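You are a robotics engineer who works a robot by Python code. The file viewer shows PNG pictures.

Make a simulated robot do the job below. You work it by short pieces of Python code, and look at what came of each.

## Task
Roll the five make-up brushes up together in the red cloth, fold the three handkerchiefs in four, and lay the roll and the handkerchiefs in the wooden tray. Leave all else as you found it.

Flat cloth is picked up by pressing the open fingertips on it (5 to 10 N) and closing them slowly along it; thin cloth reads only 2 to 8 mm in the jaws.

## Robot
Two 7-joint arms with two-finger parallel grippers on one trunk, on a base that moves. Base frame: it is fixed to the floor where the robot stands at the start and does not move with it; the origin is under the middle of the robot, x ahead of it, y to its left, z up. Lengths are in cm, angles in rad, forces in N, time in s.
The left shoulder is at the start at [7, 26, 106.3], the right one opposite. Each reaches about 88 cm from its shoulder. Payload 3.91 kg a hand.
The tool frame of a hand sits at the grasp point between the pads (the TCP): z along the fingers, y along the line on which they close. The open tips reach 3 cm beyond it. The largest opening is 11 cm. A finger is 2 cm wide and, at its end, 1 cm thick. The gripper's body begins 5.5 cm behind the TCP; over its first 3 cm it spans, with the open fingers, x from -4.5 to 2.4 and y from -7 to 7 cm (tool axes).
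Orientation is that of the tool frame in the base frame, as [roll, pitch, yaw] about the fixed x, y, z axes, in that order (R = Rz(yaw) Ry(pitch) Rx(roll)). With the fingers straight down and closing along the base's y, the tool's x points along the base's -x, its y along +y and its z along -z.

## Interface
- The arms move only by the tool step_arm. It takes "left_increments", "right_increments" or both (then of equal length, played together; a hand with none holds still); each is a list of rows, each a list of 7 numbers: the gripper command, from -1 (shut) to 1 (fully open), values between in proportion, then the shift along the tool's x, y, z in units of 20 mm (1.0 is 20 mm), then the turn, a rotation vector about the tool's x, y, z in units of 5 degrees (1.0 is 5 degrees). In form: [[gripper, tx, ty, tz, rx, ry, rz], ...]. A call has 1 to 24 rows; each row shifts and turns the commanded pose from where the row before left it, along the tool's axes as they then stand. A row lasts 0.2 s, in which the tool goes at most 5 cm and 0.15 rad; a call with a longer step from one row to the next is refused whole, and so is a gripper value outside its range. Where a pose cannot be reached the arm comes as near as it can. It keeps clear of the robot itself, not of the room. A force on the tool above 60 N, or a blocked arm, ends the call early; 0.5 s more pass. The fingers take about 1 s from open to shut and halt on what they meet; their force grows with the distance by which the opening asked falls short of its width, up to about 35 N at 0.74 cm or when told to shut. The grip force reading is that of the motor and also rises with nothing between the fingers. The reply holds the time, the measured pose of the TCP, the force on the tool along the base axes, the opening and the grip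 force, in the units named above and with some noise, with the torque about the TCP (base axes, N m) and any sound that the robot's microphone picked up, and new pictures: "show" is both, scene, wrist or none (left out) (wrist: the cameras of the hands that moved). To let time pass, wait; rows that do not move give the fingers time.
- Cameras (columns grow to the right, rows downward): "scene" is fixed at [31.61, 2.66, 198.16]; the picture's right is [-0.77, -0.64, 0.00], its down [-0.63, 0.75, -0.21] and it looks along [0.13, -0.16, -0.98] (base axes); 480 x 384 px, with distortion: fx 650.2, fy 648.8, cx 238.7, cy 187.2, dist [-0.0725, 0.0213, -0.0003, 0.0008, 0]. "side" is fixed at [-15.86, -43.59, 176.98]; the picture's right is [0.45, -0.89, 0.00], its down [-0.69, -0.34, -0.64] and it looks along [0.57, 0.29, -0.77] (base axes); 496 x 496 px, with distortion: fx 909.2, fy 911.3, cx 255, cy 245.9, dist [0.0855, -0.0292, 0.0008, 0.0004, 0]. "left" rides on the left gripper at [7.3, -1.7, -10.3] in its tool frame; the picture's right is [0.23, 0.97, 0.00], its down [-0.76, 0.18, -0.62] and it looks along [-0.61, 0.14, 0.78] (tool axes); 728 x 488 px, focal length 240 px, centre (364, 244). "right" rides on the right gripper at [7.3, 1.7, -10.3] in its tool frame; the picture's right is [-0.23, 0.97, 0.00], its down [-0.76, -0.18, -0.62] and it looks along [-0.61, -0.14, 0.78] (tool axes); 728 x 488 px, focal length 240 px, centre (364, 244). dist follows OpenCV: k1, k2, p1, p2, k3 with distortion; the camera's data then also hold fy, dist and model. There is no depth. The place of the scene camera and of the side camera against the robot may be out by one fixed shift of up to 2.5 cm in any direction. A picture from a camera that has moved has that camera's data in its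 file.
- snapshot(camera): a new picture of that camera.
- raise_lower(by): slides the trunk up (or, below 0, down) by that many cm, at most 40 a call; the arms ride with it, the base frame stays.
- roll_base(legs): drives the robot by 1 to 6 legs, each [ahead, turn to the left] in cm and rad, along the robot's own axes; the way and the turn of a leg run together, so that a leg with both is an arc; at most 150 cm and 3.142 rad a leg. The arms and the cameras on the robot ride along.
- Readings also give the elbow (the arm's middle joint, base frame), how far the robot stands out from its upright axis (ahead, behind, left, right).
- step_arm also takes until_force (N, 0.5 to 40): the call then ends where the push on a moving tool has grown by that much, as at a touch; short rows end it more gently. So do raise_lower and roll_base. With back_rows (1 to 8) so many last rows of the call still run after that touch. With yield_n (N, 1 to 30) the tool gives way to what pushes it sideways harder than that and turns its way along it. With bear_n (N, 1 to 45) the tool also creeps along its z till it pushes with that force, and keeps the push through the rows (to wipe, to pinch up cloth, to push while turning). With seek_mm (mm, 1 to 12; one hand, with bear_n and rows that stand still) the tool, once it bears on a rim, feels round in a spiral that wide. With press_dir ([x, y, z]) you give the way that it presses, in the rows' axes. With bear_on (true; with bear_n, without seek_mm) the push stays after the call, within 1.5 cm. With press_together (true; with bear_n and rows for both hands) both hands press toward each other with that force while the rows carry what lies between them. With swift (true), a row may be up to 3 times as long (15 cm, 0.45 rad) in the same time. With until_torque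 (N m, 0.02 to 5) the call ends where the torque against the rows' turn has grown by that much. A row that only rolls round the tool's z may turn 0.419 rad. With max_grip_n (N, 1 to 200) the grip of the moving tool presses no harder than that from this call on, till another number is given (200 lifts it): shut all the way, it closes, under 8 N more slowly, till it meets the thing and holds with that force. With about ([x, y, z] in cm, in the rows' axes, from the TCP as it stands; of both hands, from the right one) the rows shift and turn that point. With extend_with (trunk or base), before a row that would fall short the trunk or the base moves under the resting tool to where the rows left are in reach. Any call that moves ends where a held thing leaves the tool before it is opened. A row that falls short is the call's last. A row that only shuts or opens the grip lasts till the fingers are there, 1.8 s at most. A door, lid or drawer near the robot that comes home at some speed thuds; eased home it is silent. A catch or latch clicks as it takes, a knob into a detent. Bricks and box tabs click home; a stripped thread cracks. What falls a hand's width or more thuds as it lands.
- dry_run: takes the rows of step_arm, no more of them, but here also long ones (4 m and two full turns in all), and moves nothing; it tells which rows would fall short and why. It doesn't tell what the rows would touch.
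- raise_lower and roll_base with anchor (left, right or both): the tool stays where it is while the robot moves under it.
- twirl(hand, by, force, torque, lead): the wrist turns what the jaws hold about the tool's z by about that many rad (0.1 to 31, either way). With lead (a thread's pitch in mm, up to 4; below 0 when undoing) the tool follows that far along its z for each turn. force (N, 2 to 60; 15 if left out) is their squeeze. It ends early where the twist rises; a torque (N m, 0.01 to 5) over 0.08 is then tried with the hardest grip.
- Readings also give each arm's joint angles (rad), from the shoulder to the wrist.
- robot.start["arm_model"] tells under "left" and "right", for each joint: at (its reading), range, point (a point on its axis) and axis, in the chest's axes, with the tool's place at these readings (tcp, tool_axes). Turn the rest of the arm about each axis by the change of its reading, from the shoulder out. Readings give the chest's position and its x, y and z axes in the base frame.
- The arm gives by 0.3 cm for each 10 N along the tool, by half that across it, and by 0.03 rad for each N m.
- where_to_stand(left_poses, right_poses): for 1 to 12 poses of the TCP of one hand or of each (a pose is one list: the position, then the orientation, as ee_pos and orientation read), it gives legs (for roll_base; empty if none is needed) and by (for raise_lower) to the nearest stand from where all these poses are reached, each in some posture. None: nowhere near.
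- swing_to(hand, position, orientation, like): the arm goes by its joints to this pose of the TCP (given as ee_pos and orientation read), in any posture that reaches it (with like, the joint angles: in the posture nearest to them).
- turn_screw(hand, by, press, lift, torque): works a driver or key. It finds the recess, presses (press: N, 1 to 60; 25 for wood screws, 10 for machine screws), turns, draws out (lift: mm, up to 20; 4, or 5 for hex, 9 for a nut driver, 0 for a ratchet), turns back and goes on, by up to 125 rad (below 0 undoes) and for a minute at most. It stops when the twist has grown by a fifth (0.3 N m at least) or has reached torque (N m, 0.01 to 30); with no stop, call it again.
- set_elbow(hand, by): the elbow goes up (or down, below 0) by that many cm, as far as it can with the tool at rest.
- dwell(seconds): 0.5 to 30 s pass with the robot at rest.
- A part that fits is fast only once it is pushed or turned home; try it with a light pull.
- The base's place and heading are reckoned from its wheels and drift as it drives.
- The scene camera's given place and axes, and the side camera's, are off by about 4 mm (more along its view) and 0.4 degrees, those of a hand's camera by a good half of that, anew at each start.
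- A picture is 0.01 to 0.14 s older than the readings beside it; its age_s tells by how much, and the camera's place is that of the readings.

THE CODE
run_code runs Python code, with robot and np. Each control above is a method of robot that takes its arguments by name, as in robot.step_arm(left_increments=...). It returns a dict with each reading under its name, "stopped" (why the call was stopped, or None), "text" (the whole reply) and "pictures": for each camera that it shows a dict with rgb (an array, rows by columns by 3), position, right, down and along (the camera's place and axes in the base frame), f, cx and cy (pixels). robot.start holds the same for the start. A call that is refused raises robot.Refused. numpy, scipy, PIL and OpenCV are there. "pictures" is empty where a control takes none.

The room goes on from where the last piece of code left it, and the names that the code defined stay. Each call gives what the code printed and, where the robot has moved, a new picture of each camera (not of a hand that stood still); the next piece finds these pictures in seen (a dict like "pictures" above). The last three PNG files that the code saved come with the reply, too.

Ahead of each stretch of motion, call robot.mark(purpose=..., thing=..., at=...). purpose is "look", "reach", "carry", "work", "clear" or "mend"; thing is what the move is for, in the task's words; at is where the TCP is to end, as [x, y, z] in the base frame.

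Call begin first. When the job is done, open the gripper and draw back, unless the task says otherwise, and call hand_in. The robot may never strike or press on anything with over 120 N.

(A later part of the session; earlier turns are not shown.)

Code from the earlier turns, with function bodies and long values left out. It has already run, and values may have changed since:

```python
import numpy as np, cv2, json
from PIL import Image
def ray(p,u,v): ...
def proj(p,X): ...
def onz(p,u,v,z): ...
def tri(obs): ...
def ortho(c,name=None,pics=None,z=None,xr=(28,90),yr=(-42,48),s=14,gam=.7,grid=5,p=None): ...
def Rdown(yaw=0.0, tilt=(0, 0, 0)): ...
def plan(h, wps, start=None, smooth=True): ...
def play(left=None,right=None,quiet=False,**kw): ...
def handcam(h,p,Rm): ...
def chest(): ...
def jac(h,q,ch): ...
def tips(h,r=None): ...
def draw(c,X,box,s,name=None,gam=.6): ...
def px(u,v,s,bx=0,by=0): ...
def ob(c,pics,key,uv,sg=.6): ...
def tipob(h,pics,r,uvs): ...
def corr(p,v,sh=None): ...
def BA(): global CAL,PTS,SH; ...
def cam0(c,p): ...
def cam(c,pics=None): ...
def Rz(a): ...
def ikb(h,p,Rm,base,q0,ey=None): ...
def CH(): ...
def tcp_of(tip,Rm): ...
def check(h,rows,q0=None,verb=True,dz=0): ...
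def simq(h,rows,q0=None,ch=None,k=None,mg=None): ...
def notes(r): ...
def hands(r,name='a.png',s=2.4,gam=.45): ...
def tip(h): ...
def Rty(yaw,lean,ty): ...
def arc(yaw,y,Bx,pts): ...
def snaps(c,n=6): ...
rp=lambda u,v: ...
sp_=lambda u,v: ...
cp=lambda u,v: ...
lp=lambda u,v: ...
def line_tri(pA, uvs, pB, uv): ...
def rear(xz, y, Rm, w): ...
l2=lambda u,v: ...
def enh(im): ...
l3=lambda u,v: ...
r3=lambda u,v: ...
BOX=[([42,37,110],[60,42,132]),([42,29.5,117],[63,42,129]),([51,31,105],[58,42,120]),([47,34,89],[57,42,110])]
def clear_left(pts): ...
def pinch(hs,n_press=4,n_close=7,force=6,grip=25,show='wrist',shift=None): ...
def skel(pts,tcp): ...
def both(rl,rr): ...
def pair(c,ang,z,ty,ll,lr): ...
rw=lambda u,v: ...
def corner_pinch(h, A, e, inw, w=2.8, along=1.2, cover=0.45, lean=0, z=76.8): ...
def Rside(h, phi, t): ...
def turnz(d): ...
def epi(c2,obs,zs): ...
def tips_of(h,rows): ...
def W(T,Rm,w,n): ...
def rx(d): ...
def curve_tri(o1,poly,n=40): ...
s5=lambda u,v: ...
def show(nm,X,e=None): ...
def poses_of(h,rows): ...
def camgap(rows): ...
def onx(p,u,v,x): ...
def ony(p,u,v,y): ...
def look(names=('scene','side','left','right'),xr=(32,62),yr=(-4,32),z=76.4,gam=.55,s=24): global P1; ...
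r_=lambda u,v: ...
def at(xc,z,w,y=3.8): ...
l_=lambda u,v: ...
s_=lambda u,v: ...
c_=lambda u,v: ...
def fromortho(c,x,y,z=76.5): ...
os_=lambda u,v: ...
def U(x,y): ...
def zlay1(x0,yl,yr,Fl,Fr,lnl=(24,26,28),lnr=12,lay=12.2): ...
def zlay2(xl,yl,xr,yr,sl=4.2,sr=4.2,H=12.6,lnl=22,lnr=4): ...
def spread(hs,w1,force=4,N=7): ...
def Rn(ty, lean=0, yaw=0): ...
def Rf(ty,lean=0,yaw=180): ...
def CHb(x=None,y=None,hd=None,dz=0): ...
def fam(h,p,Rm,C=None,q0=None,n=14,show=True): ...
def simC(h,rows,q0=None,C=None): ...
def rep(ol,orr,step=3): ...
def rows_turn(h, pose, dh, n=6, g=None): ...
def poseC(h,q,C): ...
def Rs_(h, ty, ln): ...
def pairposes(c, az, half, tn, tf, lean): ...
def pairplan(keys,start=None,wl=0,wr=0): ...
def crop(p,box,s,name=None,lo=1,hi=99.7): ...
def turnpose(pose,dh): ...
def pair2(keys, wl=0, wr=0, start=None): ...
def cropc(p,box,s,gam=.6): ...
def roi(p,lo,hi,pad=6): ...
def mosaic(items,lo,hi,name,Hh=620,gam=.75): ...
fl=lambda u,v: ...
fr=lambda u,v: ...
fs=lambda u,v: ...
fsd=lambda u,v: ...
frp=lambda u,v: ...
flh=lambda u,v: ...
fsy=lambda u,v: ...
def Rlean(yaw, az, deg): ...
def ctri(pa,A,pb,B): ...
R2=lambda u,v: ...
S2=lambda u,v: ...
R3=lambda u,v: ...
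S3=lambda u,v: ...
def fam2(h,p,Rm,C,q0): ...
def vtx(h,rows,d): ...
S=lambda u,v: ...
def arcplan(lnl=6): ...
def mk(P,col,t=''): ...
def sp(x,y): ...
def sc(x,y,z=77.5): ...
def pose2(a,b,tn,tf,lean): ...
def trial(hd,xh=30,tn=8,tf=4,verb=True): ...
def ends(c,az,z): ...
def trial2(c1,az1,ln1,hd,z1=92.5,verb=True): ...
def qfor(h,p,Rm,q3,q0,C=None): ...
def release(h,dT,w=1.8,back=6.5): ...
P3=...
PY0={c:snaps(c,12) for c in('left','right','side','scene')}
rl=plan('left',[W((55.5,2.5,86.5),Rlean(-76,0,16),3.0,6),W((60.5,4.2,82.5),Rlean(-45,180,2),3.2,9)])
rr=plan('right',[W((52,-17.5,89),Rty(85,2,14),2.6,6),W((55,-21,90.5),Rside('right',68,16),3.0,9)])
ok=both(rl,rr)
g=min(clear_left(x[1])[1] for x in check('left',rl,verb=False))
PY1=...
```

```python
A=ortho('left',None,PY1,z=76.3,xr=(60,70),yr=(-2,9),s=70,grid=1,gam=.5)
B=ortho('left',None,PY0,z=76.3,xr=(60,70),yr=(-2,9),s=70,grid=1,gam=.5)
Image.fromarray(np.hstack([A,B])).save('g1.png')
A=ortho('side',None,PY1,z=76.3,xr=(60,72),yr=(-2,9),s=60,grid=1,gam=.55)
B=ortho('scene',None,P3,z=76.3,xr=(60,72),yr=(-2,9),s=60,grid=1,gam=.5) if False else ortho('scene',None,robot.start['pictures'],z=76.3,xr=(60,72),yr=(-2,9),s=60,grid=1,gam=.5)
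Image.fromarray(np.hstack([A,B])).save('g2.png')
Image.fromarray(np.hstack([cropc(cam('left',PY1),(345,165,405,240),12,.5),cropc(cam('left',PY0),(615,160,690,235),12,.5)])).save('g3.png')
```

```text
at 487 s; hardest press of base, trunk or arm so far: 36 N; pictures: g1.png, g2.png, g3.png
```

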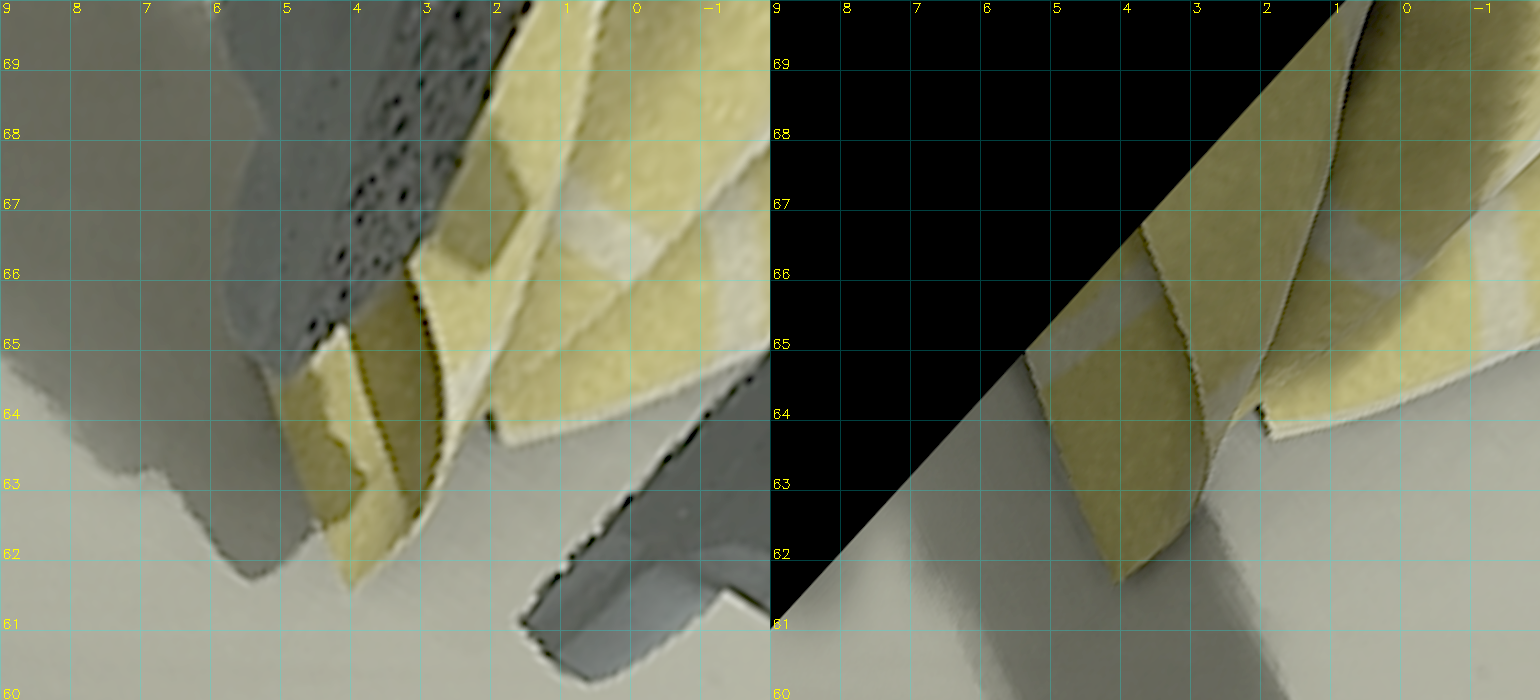

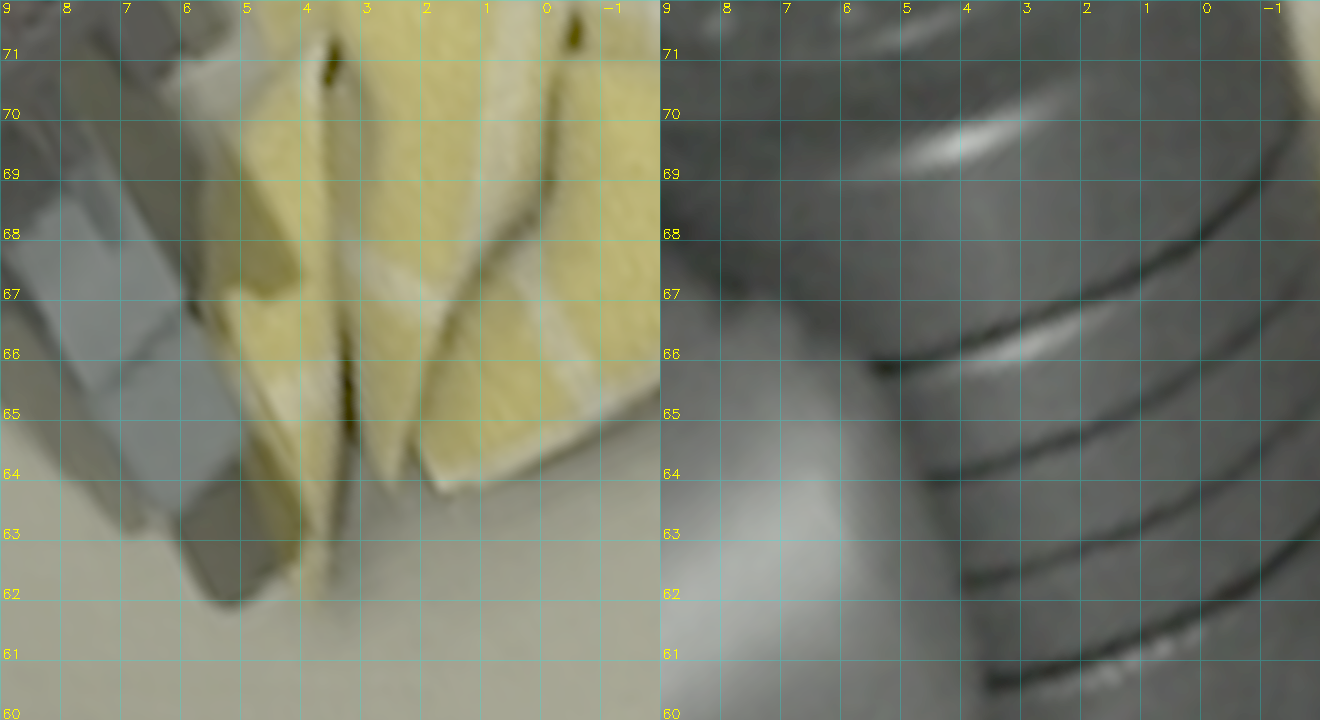

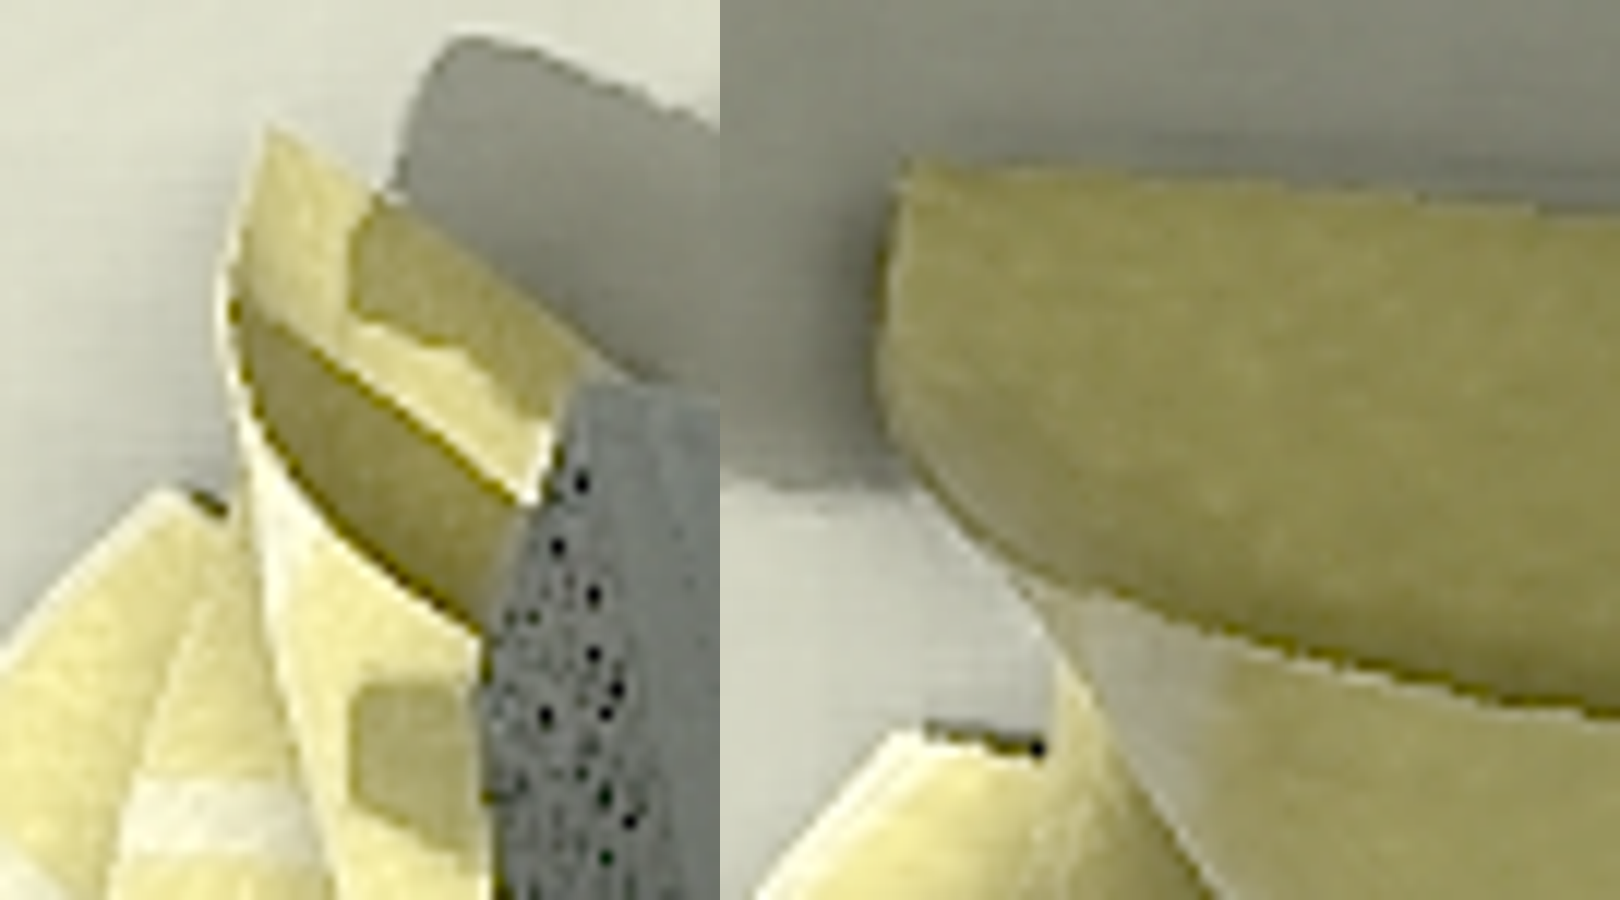

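```python
l1=cam('left',PY1);l0=cam('left',PY0);s1=cam('side',PY1)
def pp(p,x,y,z=76.3): return (p,)+tuple(np.ravel(proj(p,np.array([x,y,z],float)))[:2])
polyS=[pp(s1,*a) for a in((62.1,3.95),(63.3,4.05),(64.6,4.4),(65.8,4.9),(67.1,5.3),(68.5,5.5),(70,5.2))]
for a in((62.5,3.1),(63.2,2.8),(64.3,2.85),(65.3,3.1),(66.7,3.65)):
    print(a,curve_tri(pp(l0,*a),polyS))
print('tip',tri([pp(l0,61.7,4.03),pp(l1,61.6,3.98)]),tri([pp(l0,61.7,4.03),pp(s1,62.0,3.95)]))
print(l0['position'],l1['position'])
print('stripeA',tri([pp(l0,64.7,5.25),pp(s1,64.7,5.25)]))
```

```text
(62.5, 3.1) (array([62.06,  3.4 , 77.64]), np.float64(0.01))
(63.2, 2.8) (array([62.45,  3.3 , 78.33]), np.float64(0.0))
(64.3, 2.85) (array([63.21,  3.47, 78.88]), np.float64(0.0))
(65.3, 3.1) (array([64.  ,  3.73, 79.05]), np.float64(0.0))
(66.7, 3.65) (array([65.36,  4.15, 78.78]), np.float64(0.0))
tip (array([61.9 ,  3.87, 75.6 ]), [0.04, 0.04]) (array([61.79,  3.96, 76.37]), [0.13, 0.13])
[55.79  7.71 96.42] [53.74  8.13 95.53]
stripeA (array([64.71,  5.25, 76.28]), [0.0, 0.0])
at 487 s; hardest press of base, trunk or arm so far: 36 N; pictures: none, as the robot has not moved
```

```python
Rm=Rdown(-68)
rl=plan('left',[W((63.2,5.4,79.8),Rdown(-62),3.7,4),W((63.7,5.2,76.95),Rm,3.7,4)])
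ok=both(rl,None);g=min(clear_left(x[1])[1] for x in check('left',rl,verb=False))
if ok and g>2:
    r=play(rl,None,show='none');print(tip('left'))
    PY2={c:snaps(c,10) for c in('left','side')}
    Image.fromarray(cropc(cam('left',PY2),(290,160,450,290),8,.5)).save('g1.png')
    Image.fromarray(np.hstack([ortho(c,None,PY2,z=76.3,xr=(60,70),yr=(-2,9),s=70,grid=1,gam=.5) for c in('left','side')])).save('g2.png')
```

```text
left: end elbow [ 42.51  17.32 112.15] q [ 1.98  0.07 -2.24  1.2  -1.11  0.6   1.45] err 0.00 elbow ymax/xmax 19.1/42.5 gaps wall/dryer [15.79  4.23]
arm-arm min 27.8 end 27.8
dry: every row is in reach
left pos [63.67  5.2  79.86] F [ 0.6  0.4 -0.1] w 3.73 gf 0.1 elb [ 42.5  17.1 112.2] q [ 1.98  0.07 -2.25  1.2  -1.1   0.61  1.46]
[63.65  5.2  76.86]
at 490 s; hardest press of base, trunk or arm so far: 36 N; pictures: scene, left, side, g1.png, g2.png
```

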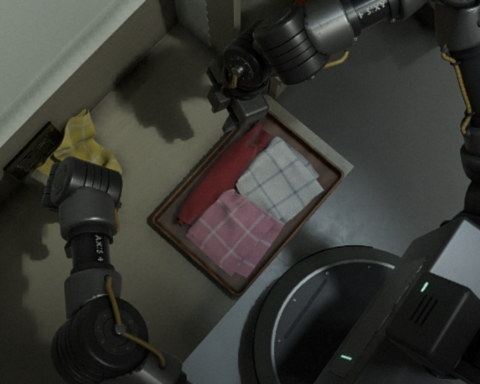

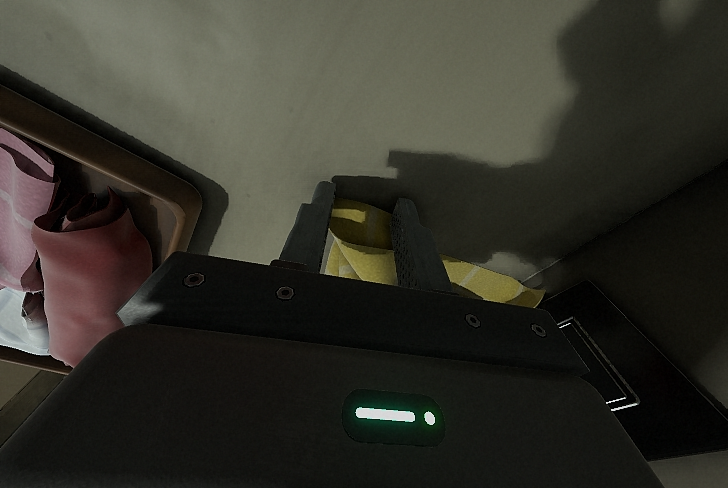

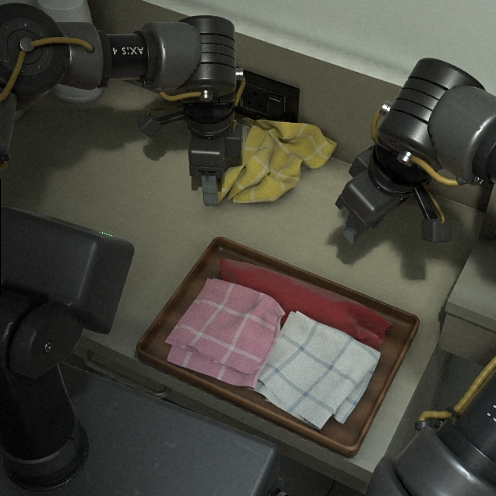

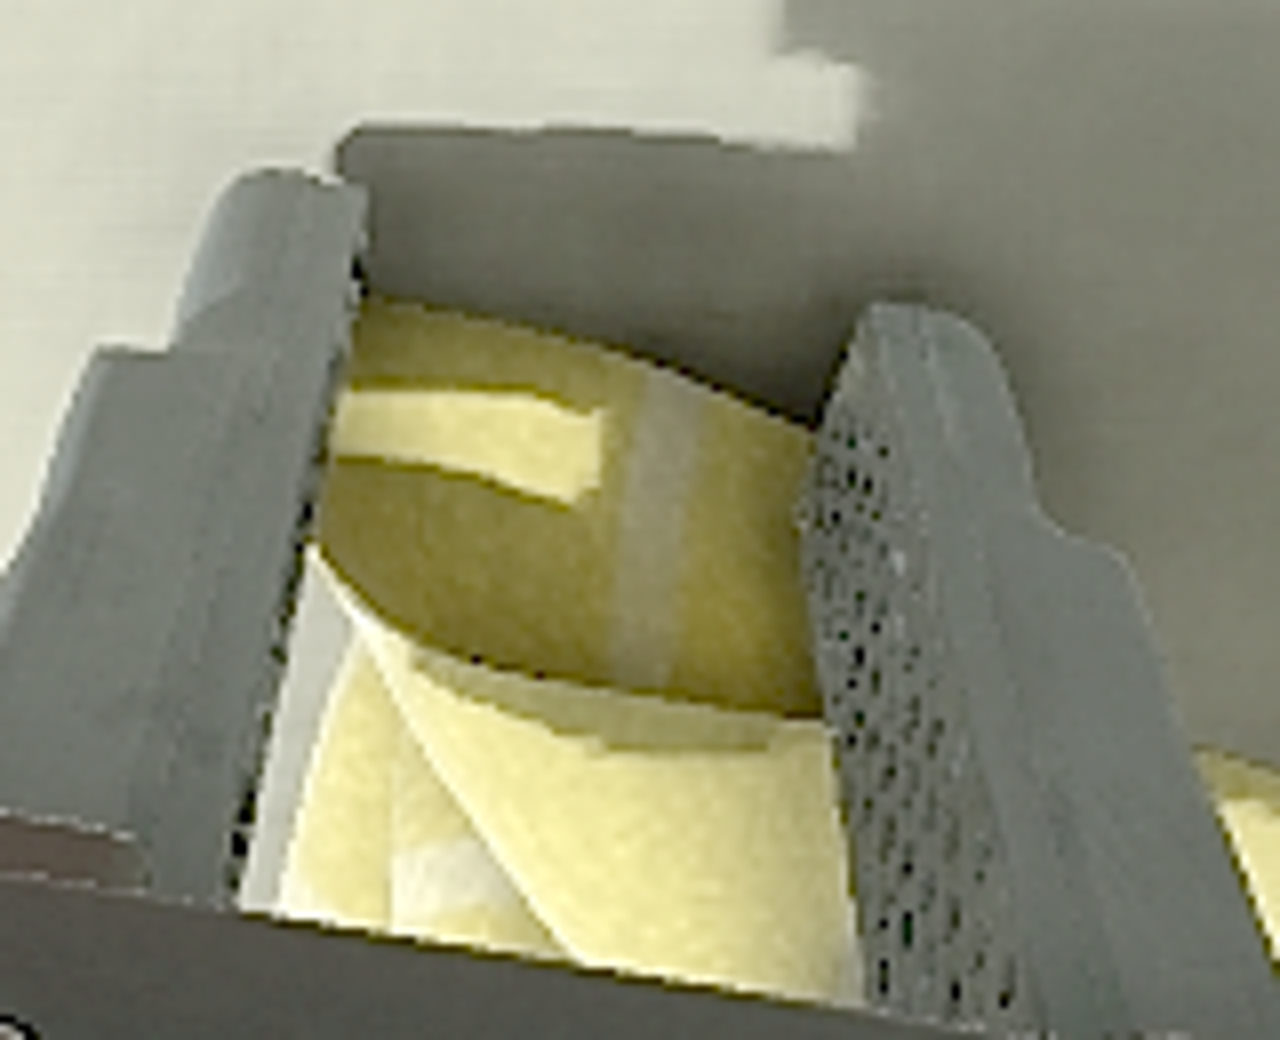

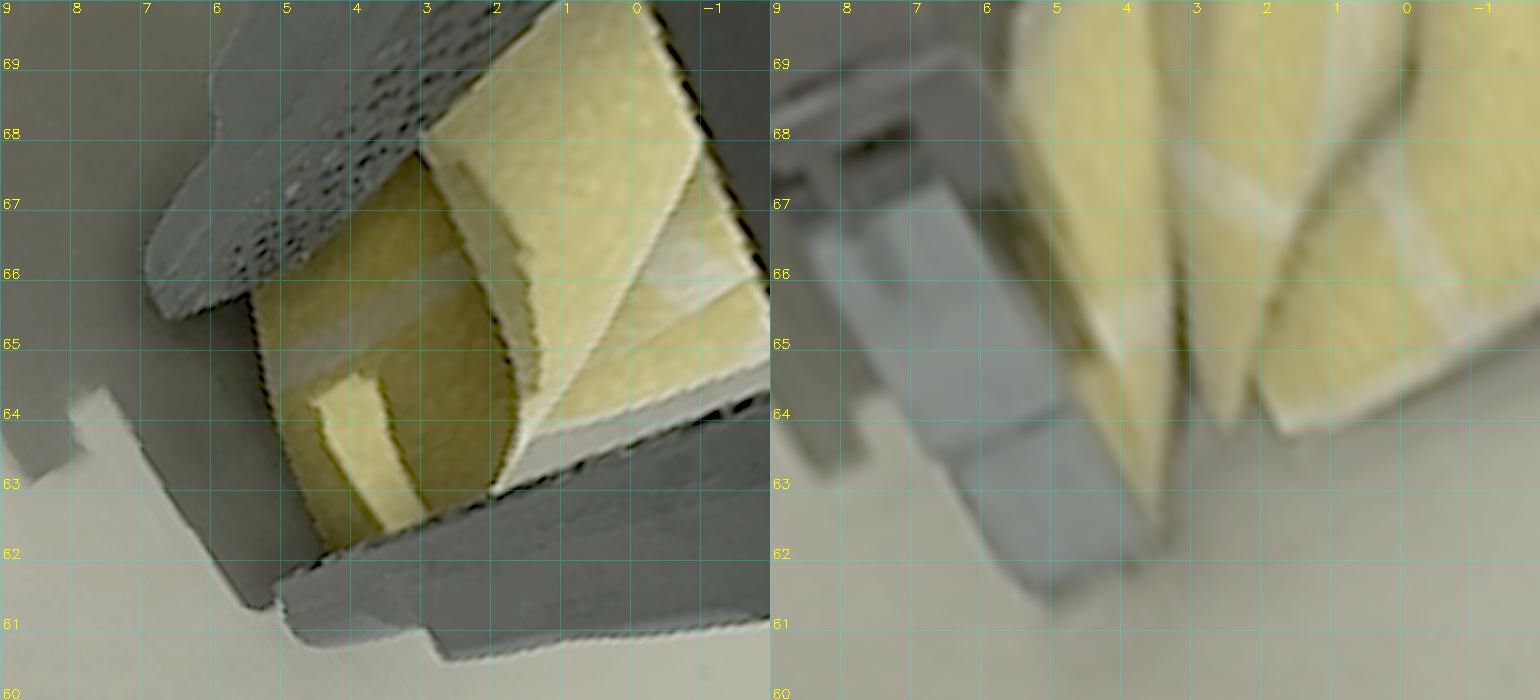

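```python
rl=plan('left',[W((63.73,5.03,76.75),Rdown(-72),3.7,2)])
r=play(rl,None,show='none',quiet=True)
r=pinch(['left'],n_press=3,n_close=8,force=7,grip=30)
PY2={c:snaps(c,8) for c in('left','side')}
Image.fromarray(cropc(cam('left',PY2),(290,160,450,290),7,.5)).save('g1.png')
Image.fromarray(cropc(cam('side',PY2),(190,140,290,220),11,.55)).save('g2.png')
```

```text
left pos [63.78  5.01 79.13] F [ 0.7 -0.4  6. ] w 0.17 gf 30.8 elb [ 42.8  17.5 111.3] q [ 1.95  0.08 -2.21  1.19 -1.12  0.56  1.37]
at 495 s; hardest press of base, trunk or arm so far: 36 N; pictures: scene, left, side, g1.png, g2.png
```

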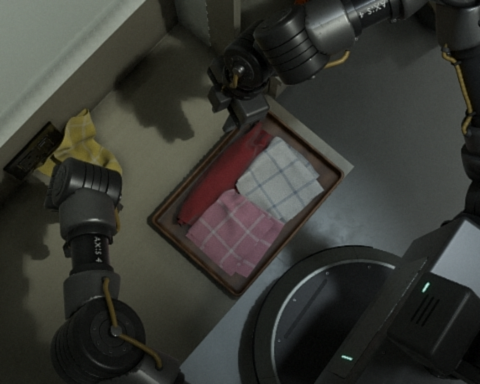

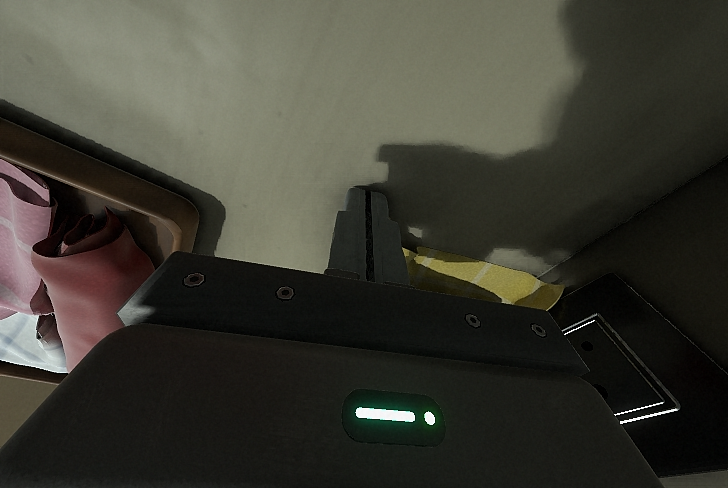

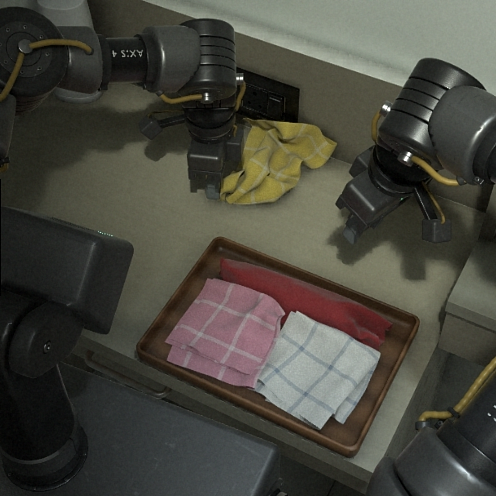

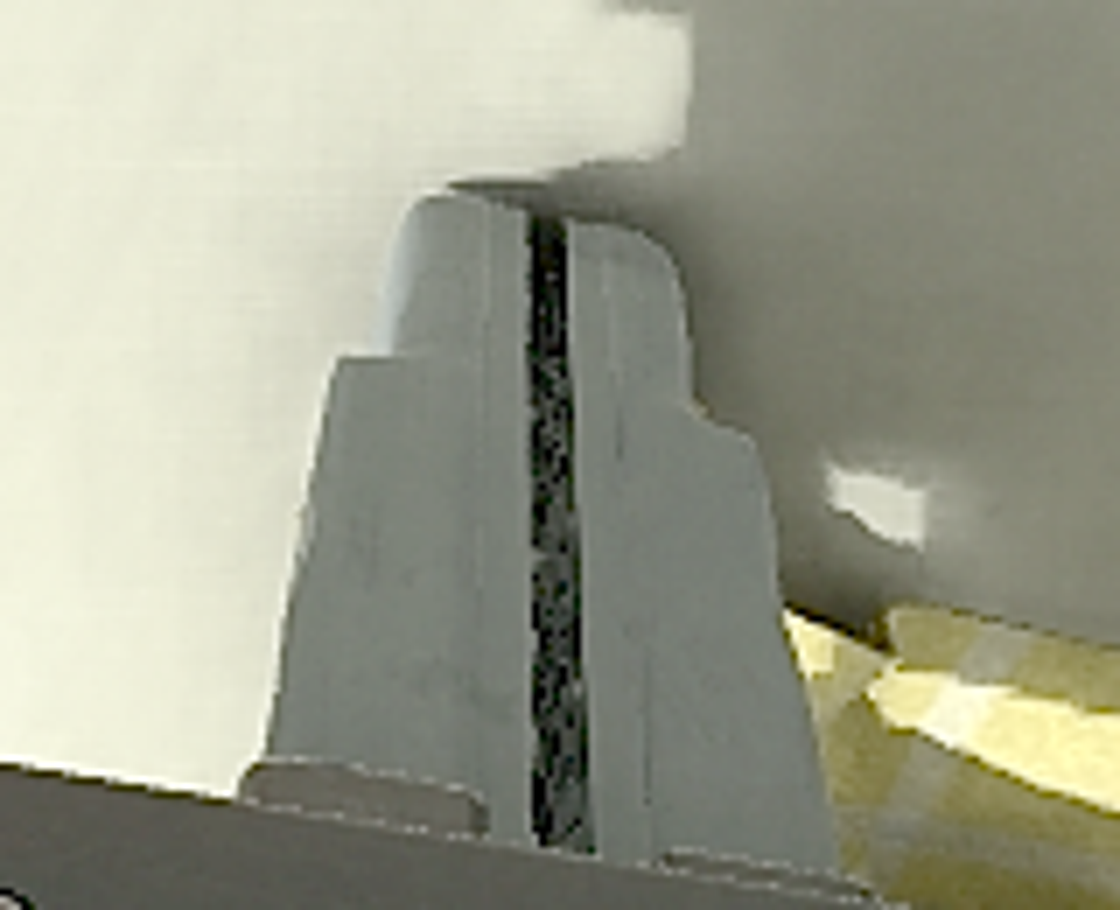

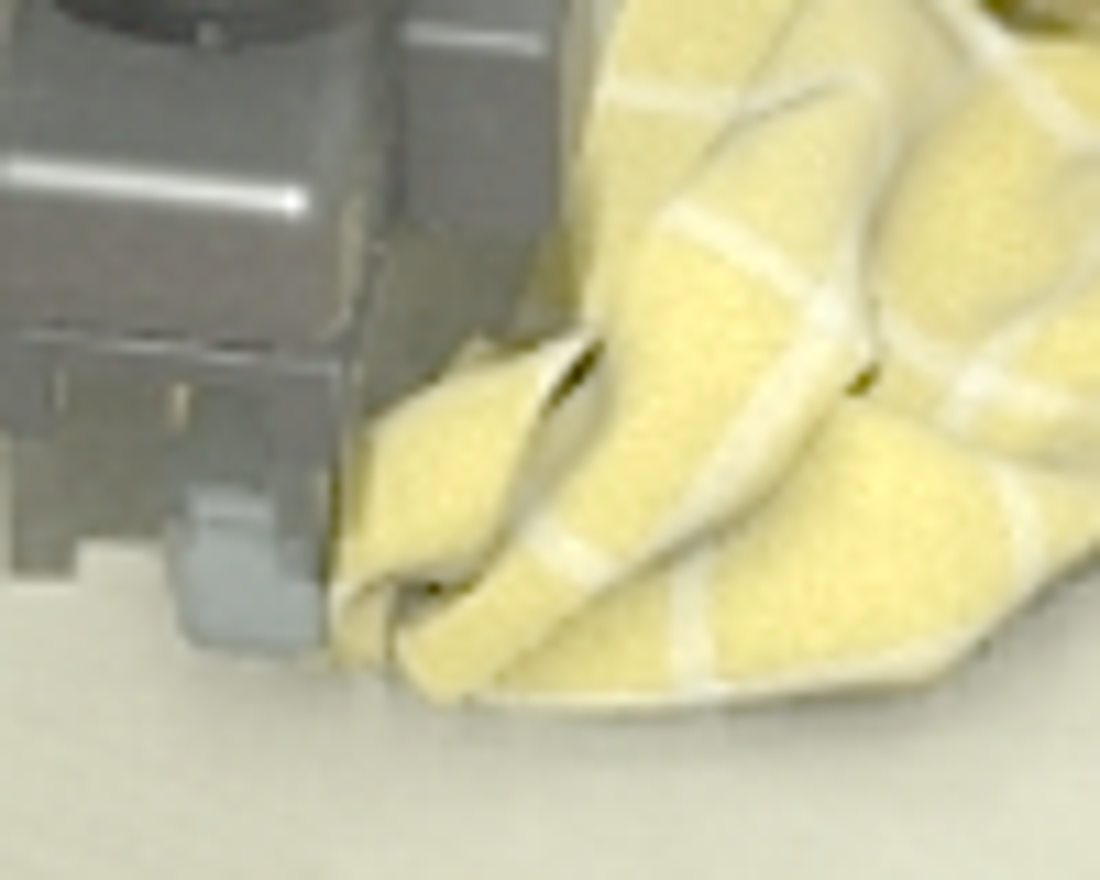

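```python
rl=plan('left',[W((63.0,4.2,82),Rlean(-71,150,4),0,5),W((60.5,-1,94),Rlean(-69,150,14),0,7),W((58.5,-6,104.5),Rlean(-68,150,22),0,8)])
ok=both(rl,None);g=min(clear_left(x[1])[1] for x in check('left',rl,verb=False))
if ok and g>2:
    robot.mark(purpose='carry',thing='yellow handkerchief',at=[57.5,-5.5,107.3])
    r=play(rl,None,show='none');print(tip('left'))
    PY3={c:snaps(c,10) for c in('left','right','side','scene')}
    Image.fromarray(np.hstack([cropc(cam('left',PY3),(260,100,480,310),4,.5),cropc(cam('right',PY3),(250,100,470,310),4,.5)])).save('g1.png')
    Image.fromarray(cropc(cam('side',PY3),(170,40,350,260),5,.55)).save('g2.png')
```

```text
left: end elbow [ 32.66  17.79 126.79] q [ 2.41  0.12 -1.87  1.39 -1.2   0.61  1.72] err 0.00 elbow ymax/xmax 20.3/42.6 gaps wall/dryer [14.56  3.26]
arm-arm min 22.6 end 22.6
dry: every row is in reach
left pos [ 57.59  -5.62 106.91] F [ 0.7  0.2 -0.2] w 0.17 gf 31.1 elb [ 33.2  17.6 126.4] q [ 2.4   0.11 -1.84  1.39 -1.23  0.59  1.71]
[ 58.55  -6.17 104.12]
at 502 s; hardest press of base, trunk or arm so far: 36 N; pictures: scene, left, side, g1.png, g2.png
```

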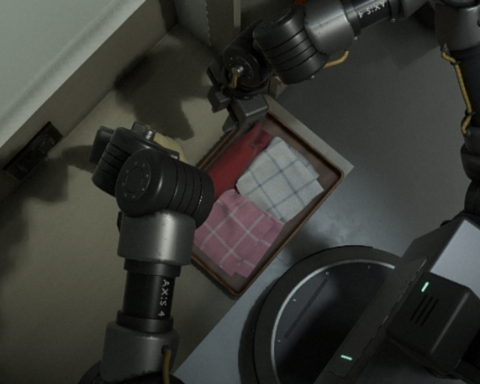

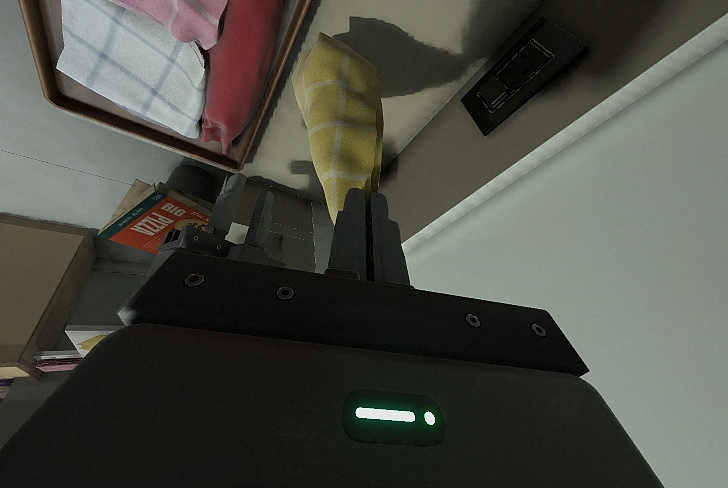

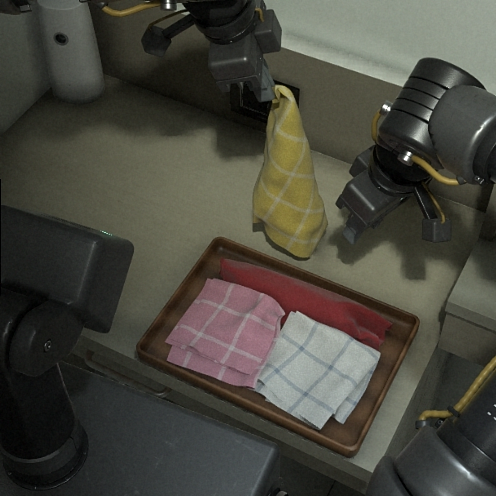

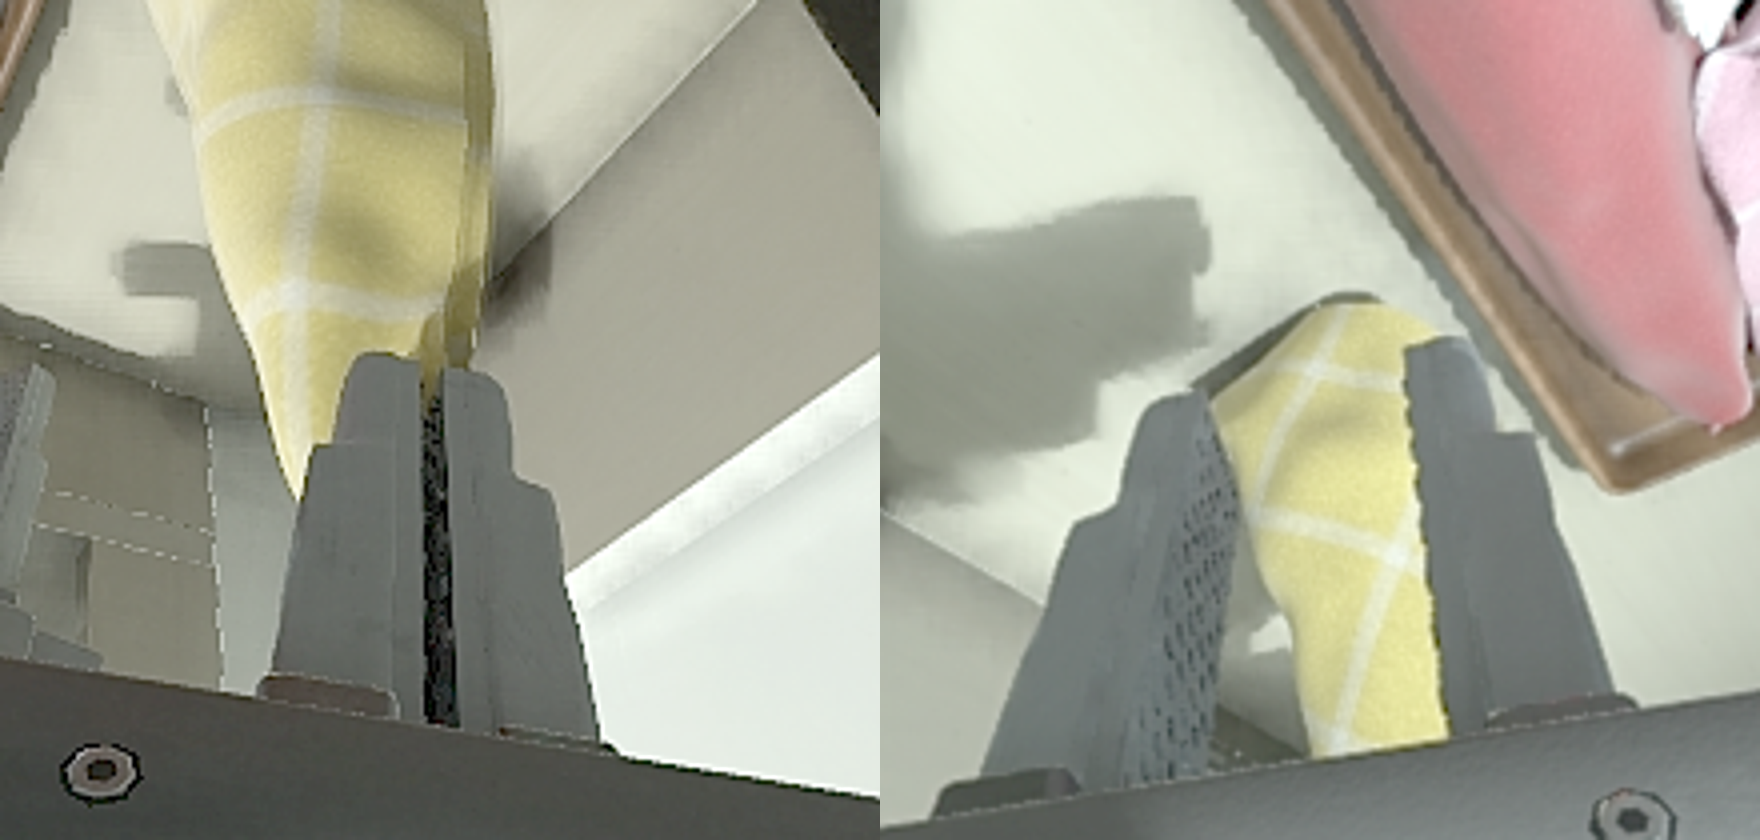

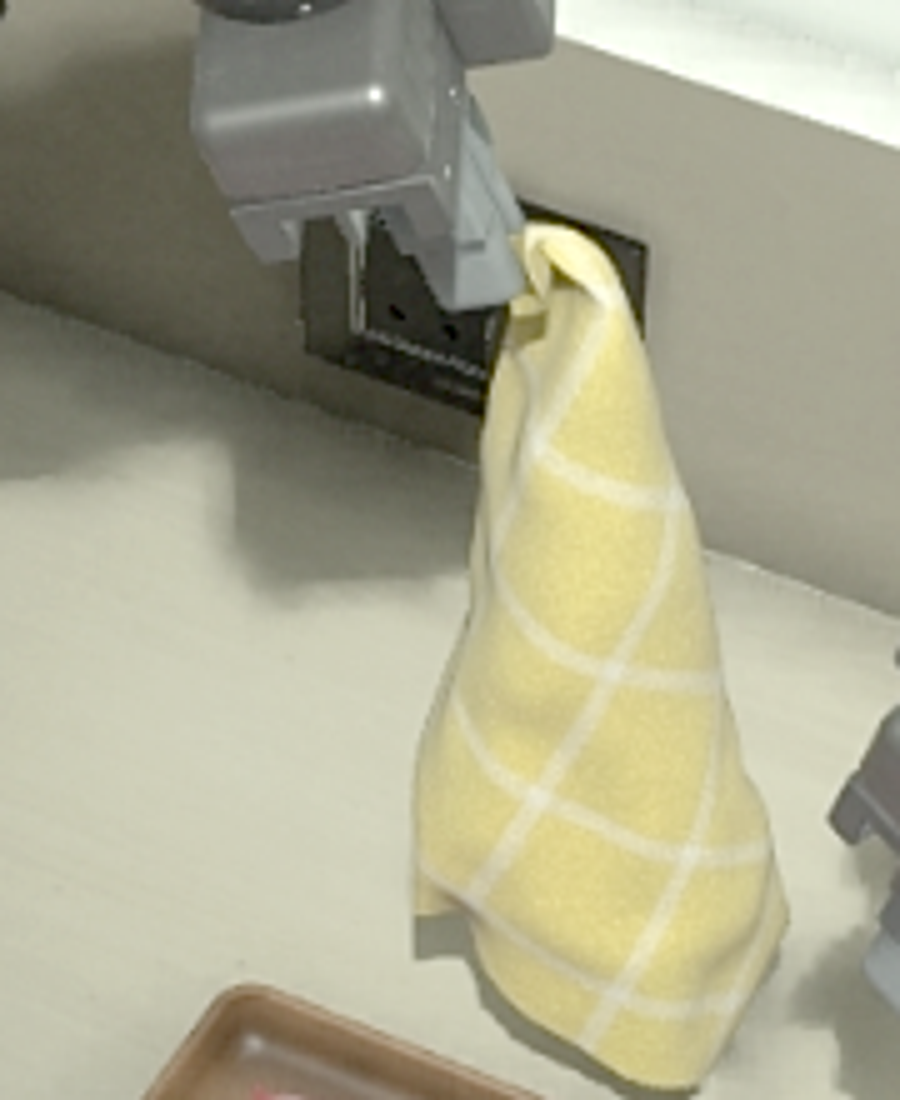

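```python
Image.fromarray(cropc(cam('left',PY3),(270,15,410,225),6,.5)).save('g1.png')
Image.fromarray(cropc(cam('side',PY3),(245,70,315,150),13,.55)).save('g2.png')
Image.fromarray(cropc(cam('side',PY3),(235,160,345,270),9,.55)).save('g3.png')
print(cam('left',PY3)['position'],cam('right',PY3)['position'])
```

```text
[ 50.48   2.15 113.96] [ 49.37 -29.81 100.87]
at 502 s; hardest press of base, trunk or arm so far: 36 N; pictures: g1.png, g2.png, g3.png
```

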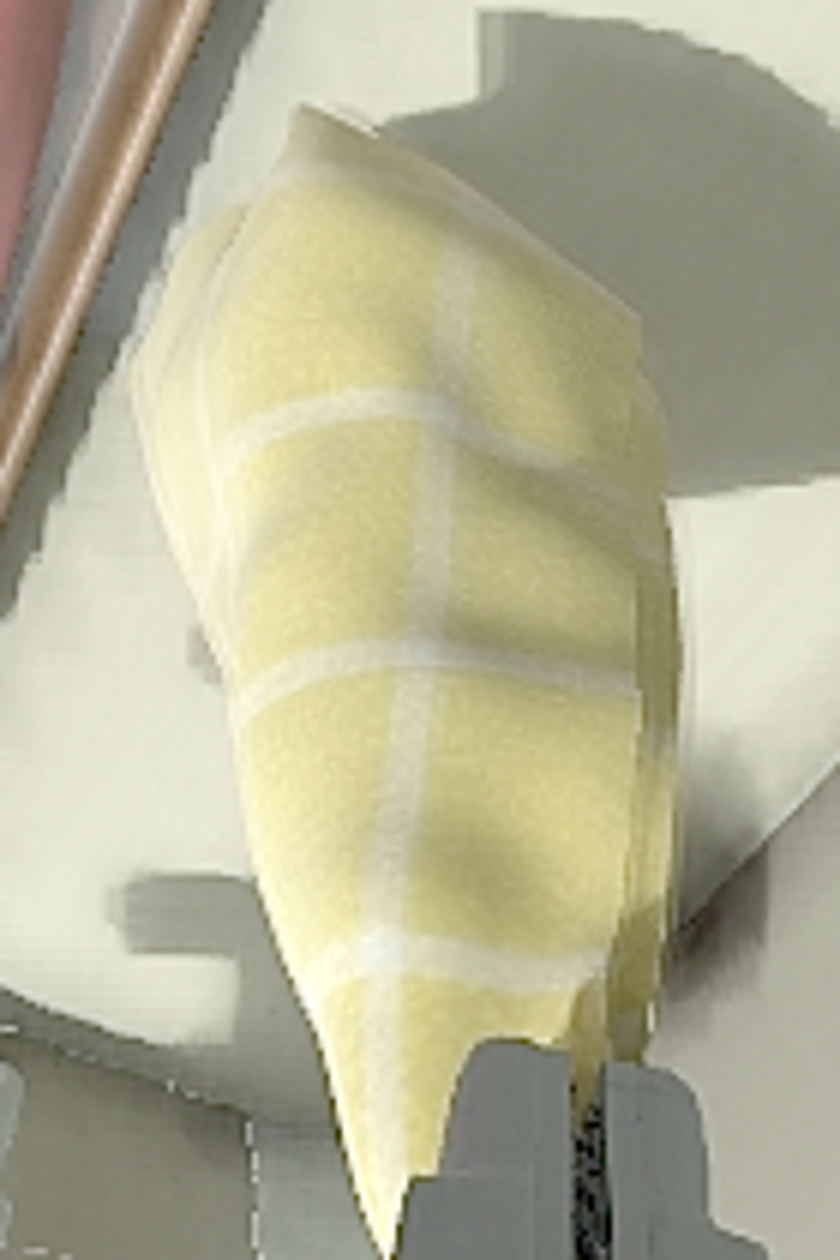

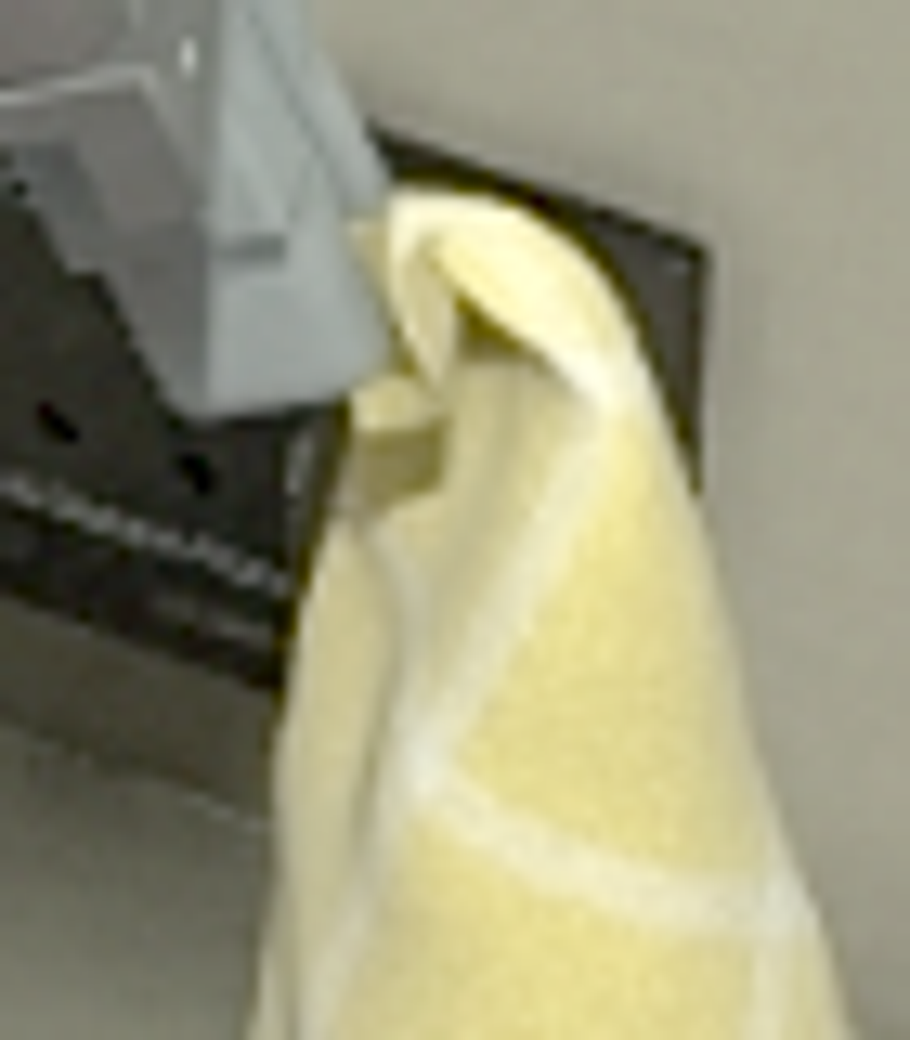

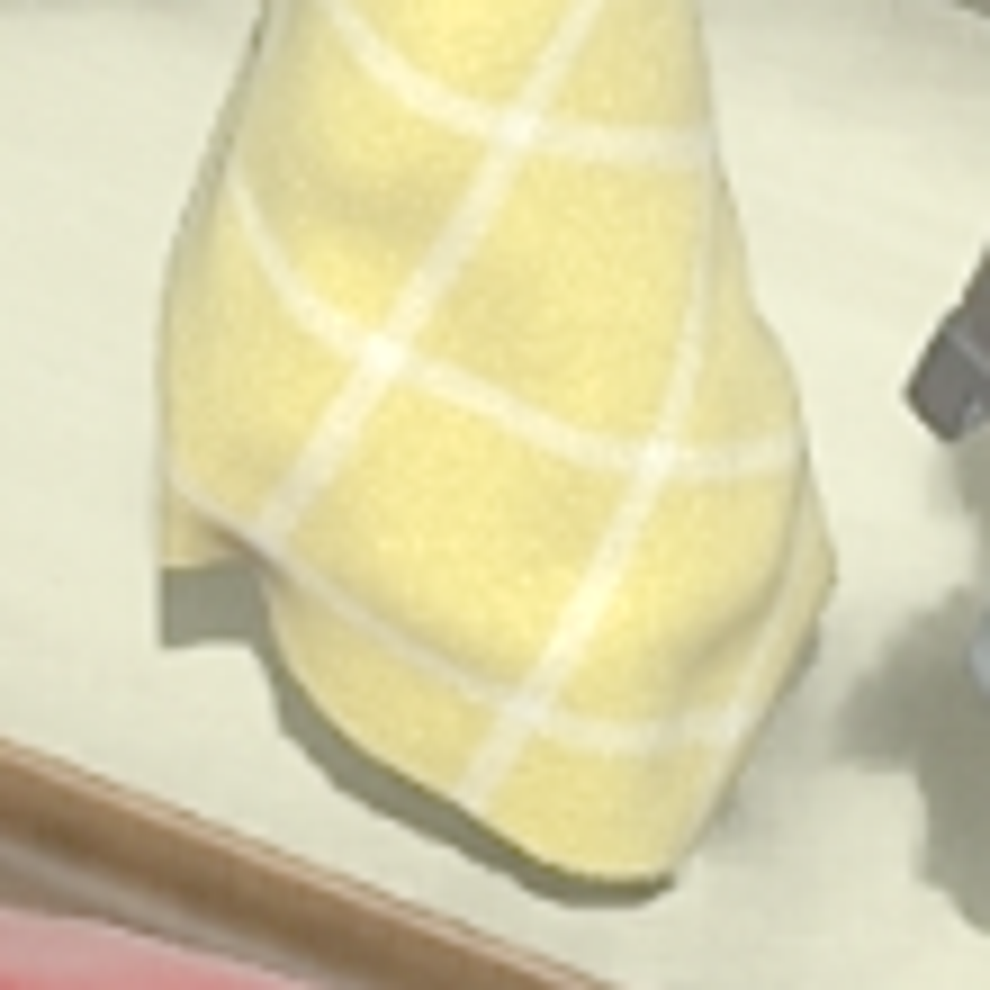

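```python
l3=cam('left',PY3);s3=cam('side',PY3);r3=cam('right',PY3)
def L(x,y): return (l3,270+x/6-.5,15+y/6-.5)
def S(x,y): return (s3,235+x/9-.5,160+y/9-.5)
def S5(x,y): return (s3,170+x/5-.5,40+y/5-.5)
print('pleat',tri([L(303,105),S(162,565)]))
print('cross1',tri([L(385,950),S5(540,445)]),tri([L(385,950),S5(605,310)]))
print('cross2,2',tri([L(238,715),S5(540,445)]),tri([L(238,715),S5(497,580)]))
print('cross',tri([L(222,470),S5(455,700)]),tri([L(222,470),S5(497,580)]))
T=tip('left');print(T)
prev=T;
for (x,y),d in(((600,965),3.3),((638,690),5.9),((632,515),5.9),((640,320),5.9)):
    o,rv=ray(*L(x,y));b=(prev-o)@rv;disc=b*b-((prev-o)@(prev-o)-d*d);t=b+np.sqrt(max(disc,0));prev=o+t*rv;print('B',np.round(prev,1),round(disc,1))
prev=T+np.array([1,-2,-1])
for (x,y),d in(((385,950),3.3),((420,650),5.9),((447,412),5.9),((470,220),5.9)):
    o,rv=ray(*L(x,y));b=(prev-o)@rv;disc=b*b-((prev-o)@(prev-o)-d*d);t=b+np.sqrt(max(disc,0));prev=o+t*rv;print('s1',np.round(prev,1),round(disc,1))
for nm,(x,y) in dict(c1=(385,355),c2=(657,460),c3=(520,712),c4=(740,715),low=(640,880),rt=(833,575)).items(): print(nm,[onz(s3,*S(x,y)[1:],z) for z in(76.4,80,84)])
Image.fromarray(np.hstack([ortho(c,None,PY3,z=76.3,xr=(52,72),yr=(-16,8),s=30,grid=2,gam=.5) for c in('left','right')])).save('g1.png')
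```

```text
pleat (array([56.64, -5.25, 82.31]), [0.08, 0.08])
cross1 (array([58.1 , -8.11, 99.71]), [0.14, 0.14]) (array([ 59.02,  -8.18, 101.49]), [1.92, 1.92])
cross2,2 (array([56.63, -7.52, 99.3 ]), [1.69, 1.69]) (array([56.11, -7.86, 96.7 ]), [0.17, 0.17])
cross (array([55.6 , -6.99, 92.55]), [0.11, 0.11]) (array([56.  , -6.77, 95.36]), [1.42, 1.42])
[ 58.55  -6.17 104.12]
B [ 59.6  -6.1 101. ] 7.6
B [61.  -5.4 95.3] 25.9
B [62.2 -5.3 89.5] 30.2
B [62.9 -4.2 83.8] 27.9
s1 [ 57.3  -7.1 100.9] 0.1
s1 [58.2 -6.5 95.1] 25.0
s1 [58.8 -5.7 89.3] 27.3
s1 [59.5 -4.7 83.5] 29.1
c1 [array([67.14, -4.19, 76.4 ]), array([64.12, -5.58, 80.  ]), array([60.78, -7.13, 84.  ])]
c2 [array([67.01, -9.23, 76.4 ]), array([ 64.  , -10.44,  80.  ]), array([ 60.66, -11.79,  84.  ])]
c3 [array([61.08, -9.51, 76.4 ]), array([ 58.29, -10.71,  80.  ]), array([ 55.18, -12.05,  84.  ])]
c4 [array([ 62.59, -12.71,  76.4 ]), array([ 59.74, -13.79,  80.  ]), array([ 56.58, -15.  ,  84.  ])]
low [array([ 58.78, -12.68,  76.4 ]), array([ 56.07, -13.77,  80.  ]), array([ 53.05, -14.98,  84.  ])]
rt [array([ 65.99, -12.85,  76.4 ]), array([ 63.02, -13.93,  80.  ]), array([ 59.72, -15.13,  84.  ])]
at 502 s; hardest press of base, trunk or arm so far: 36 N; pictures: g1.png
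```

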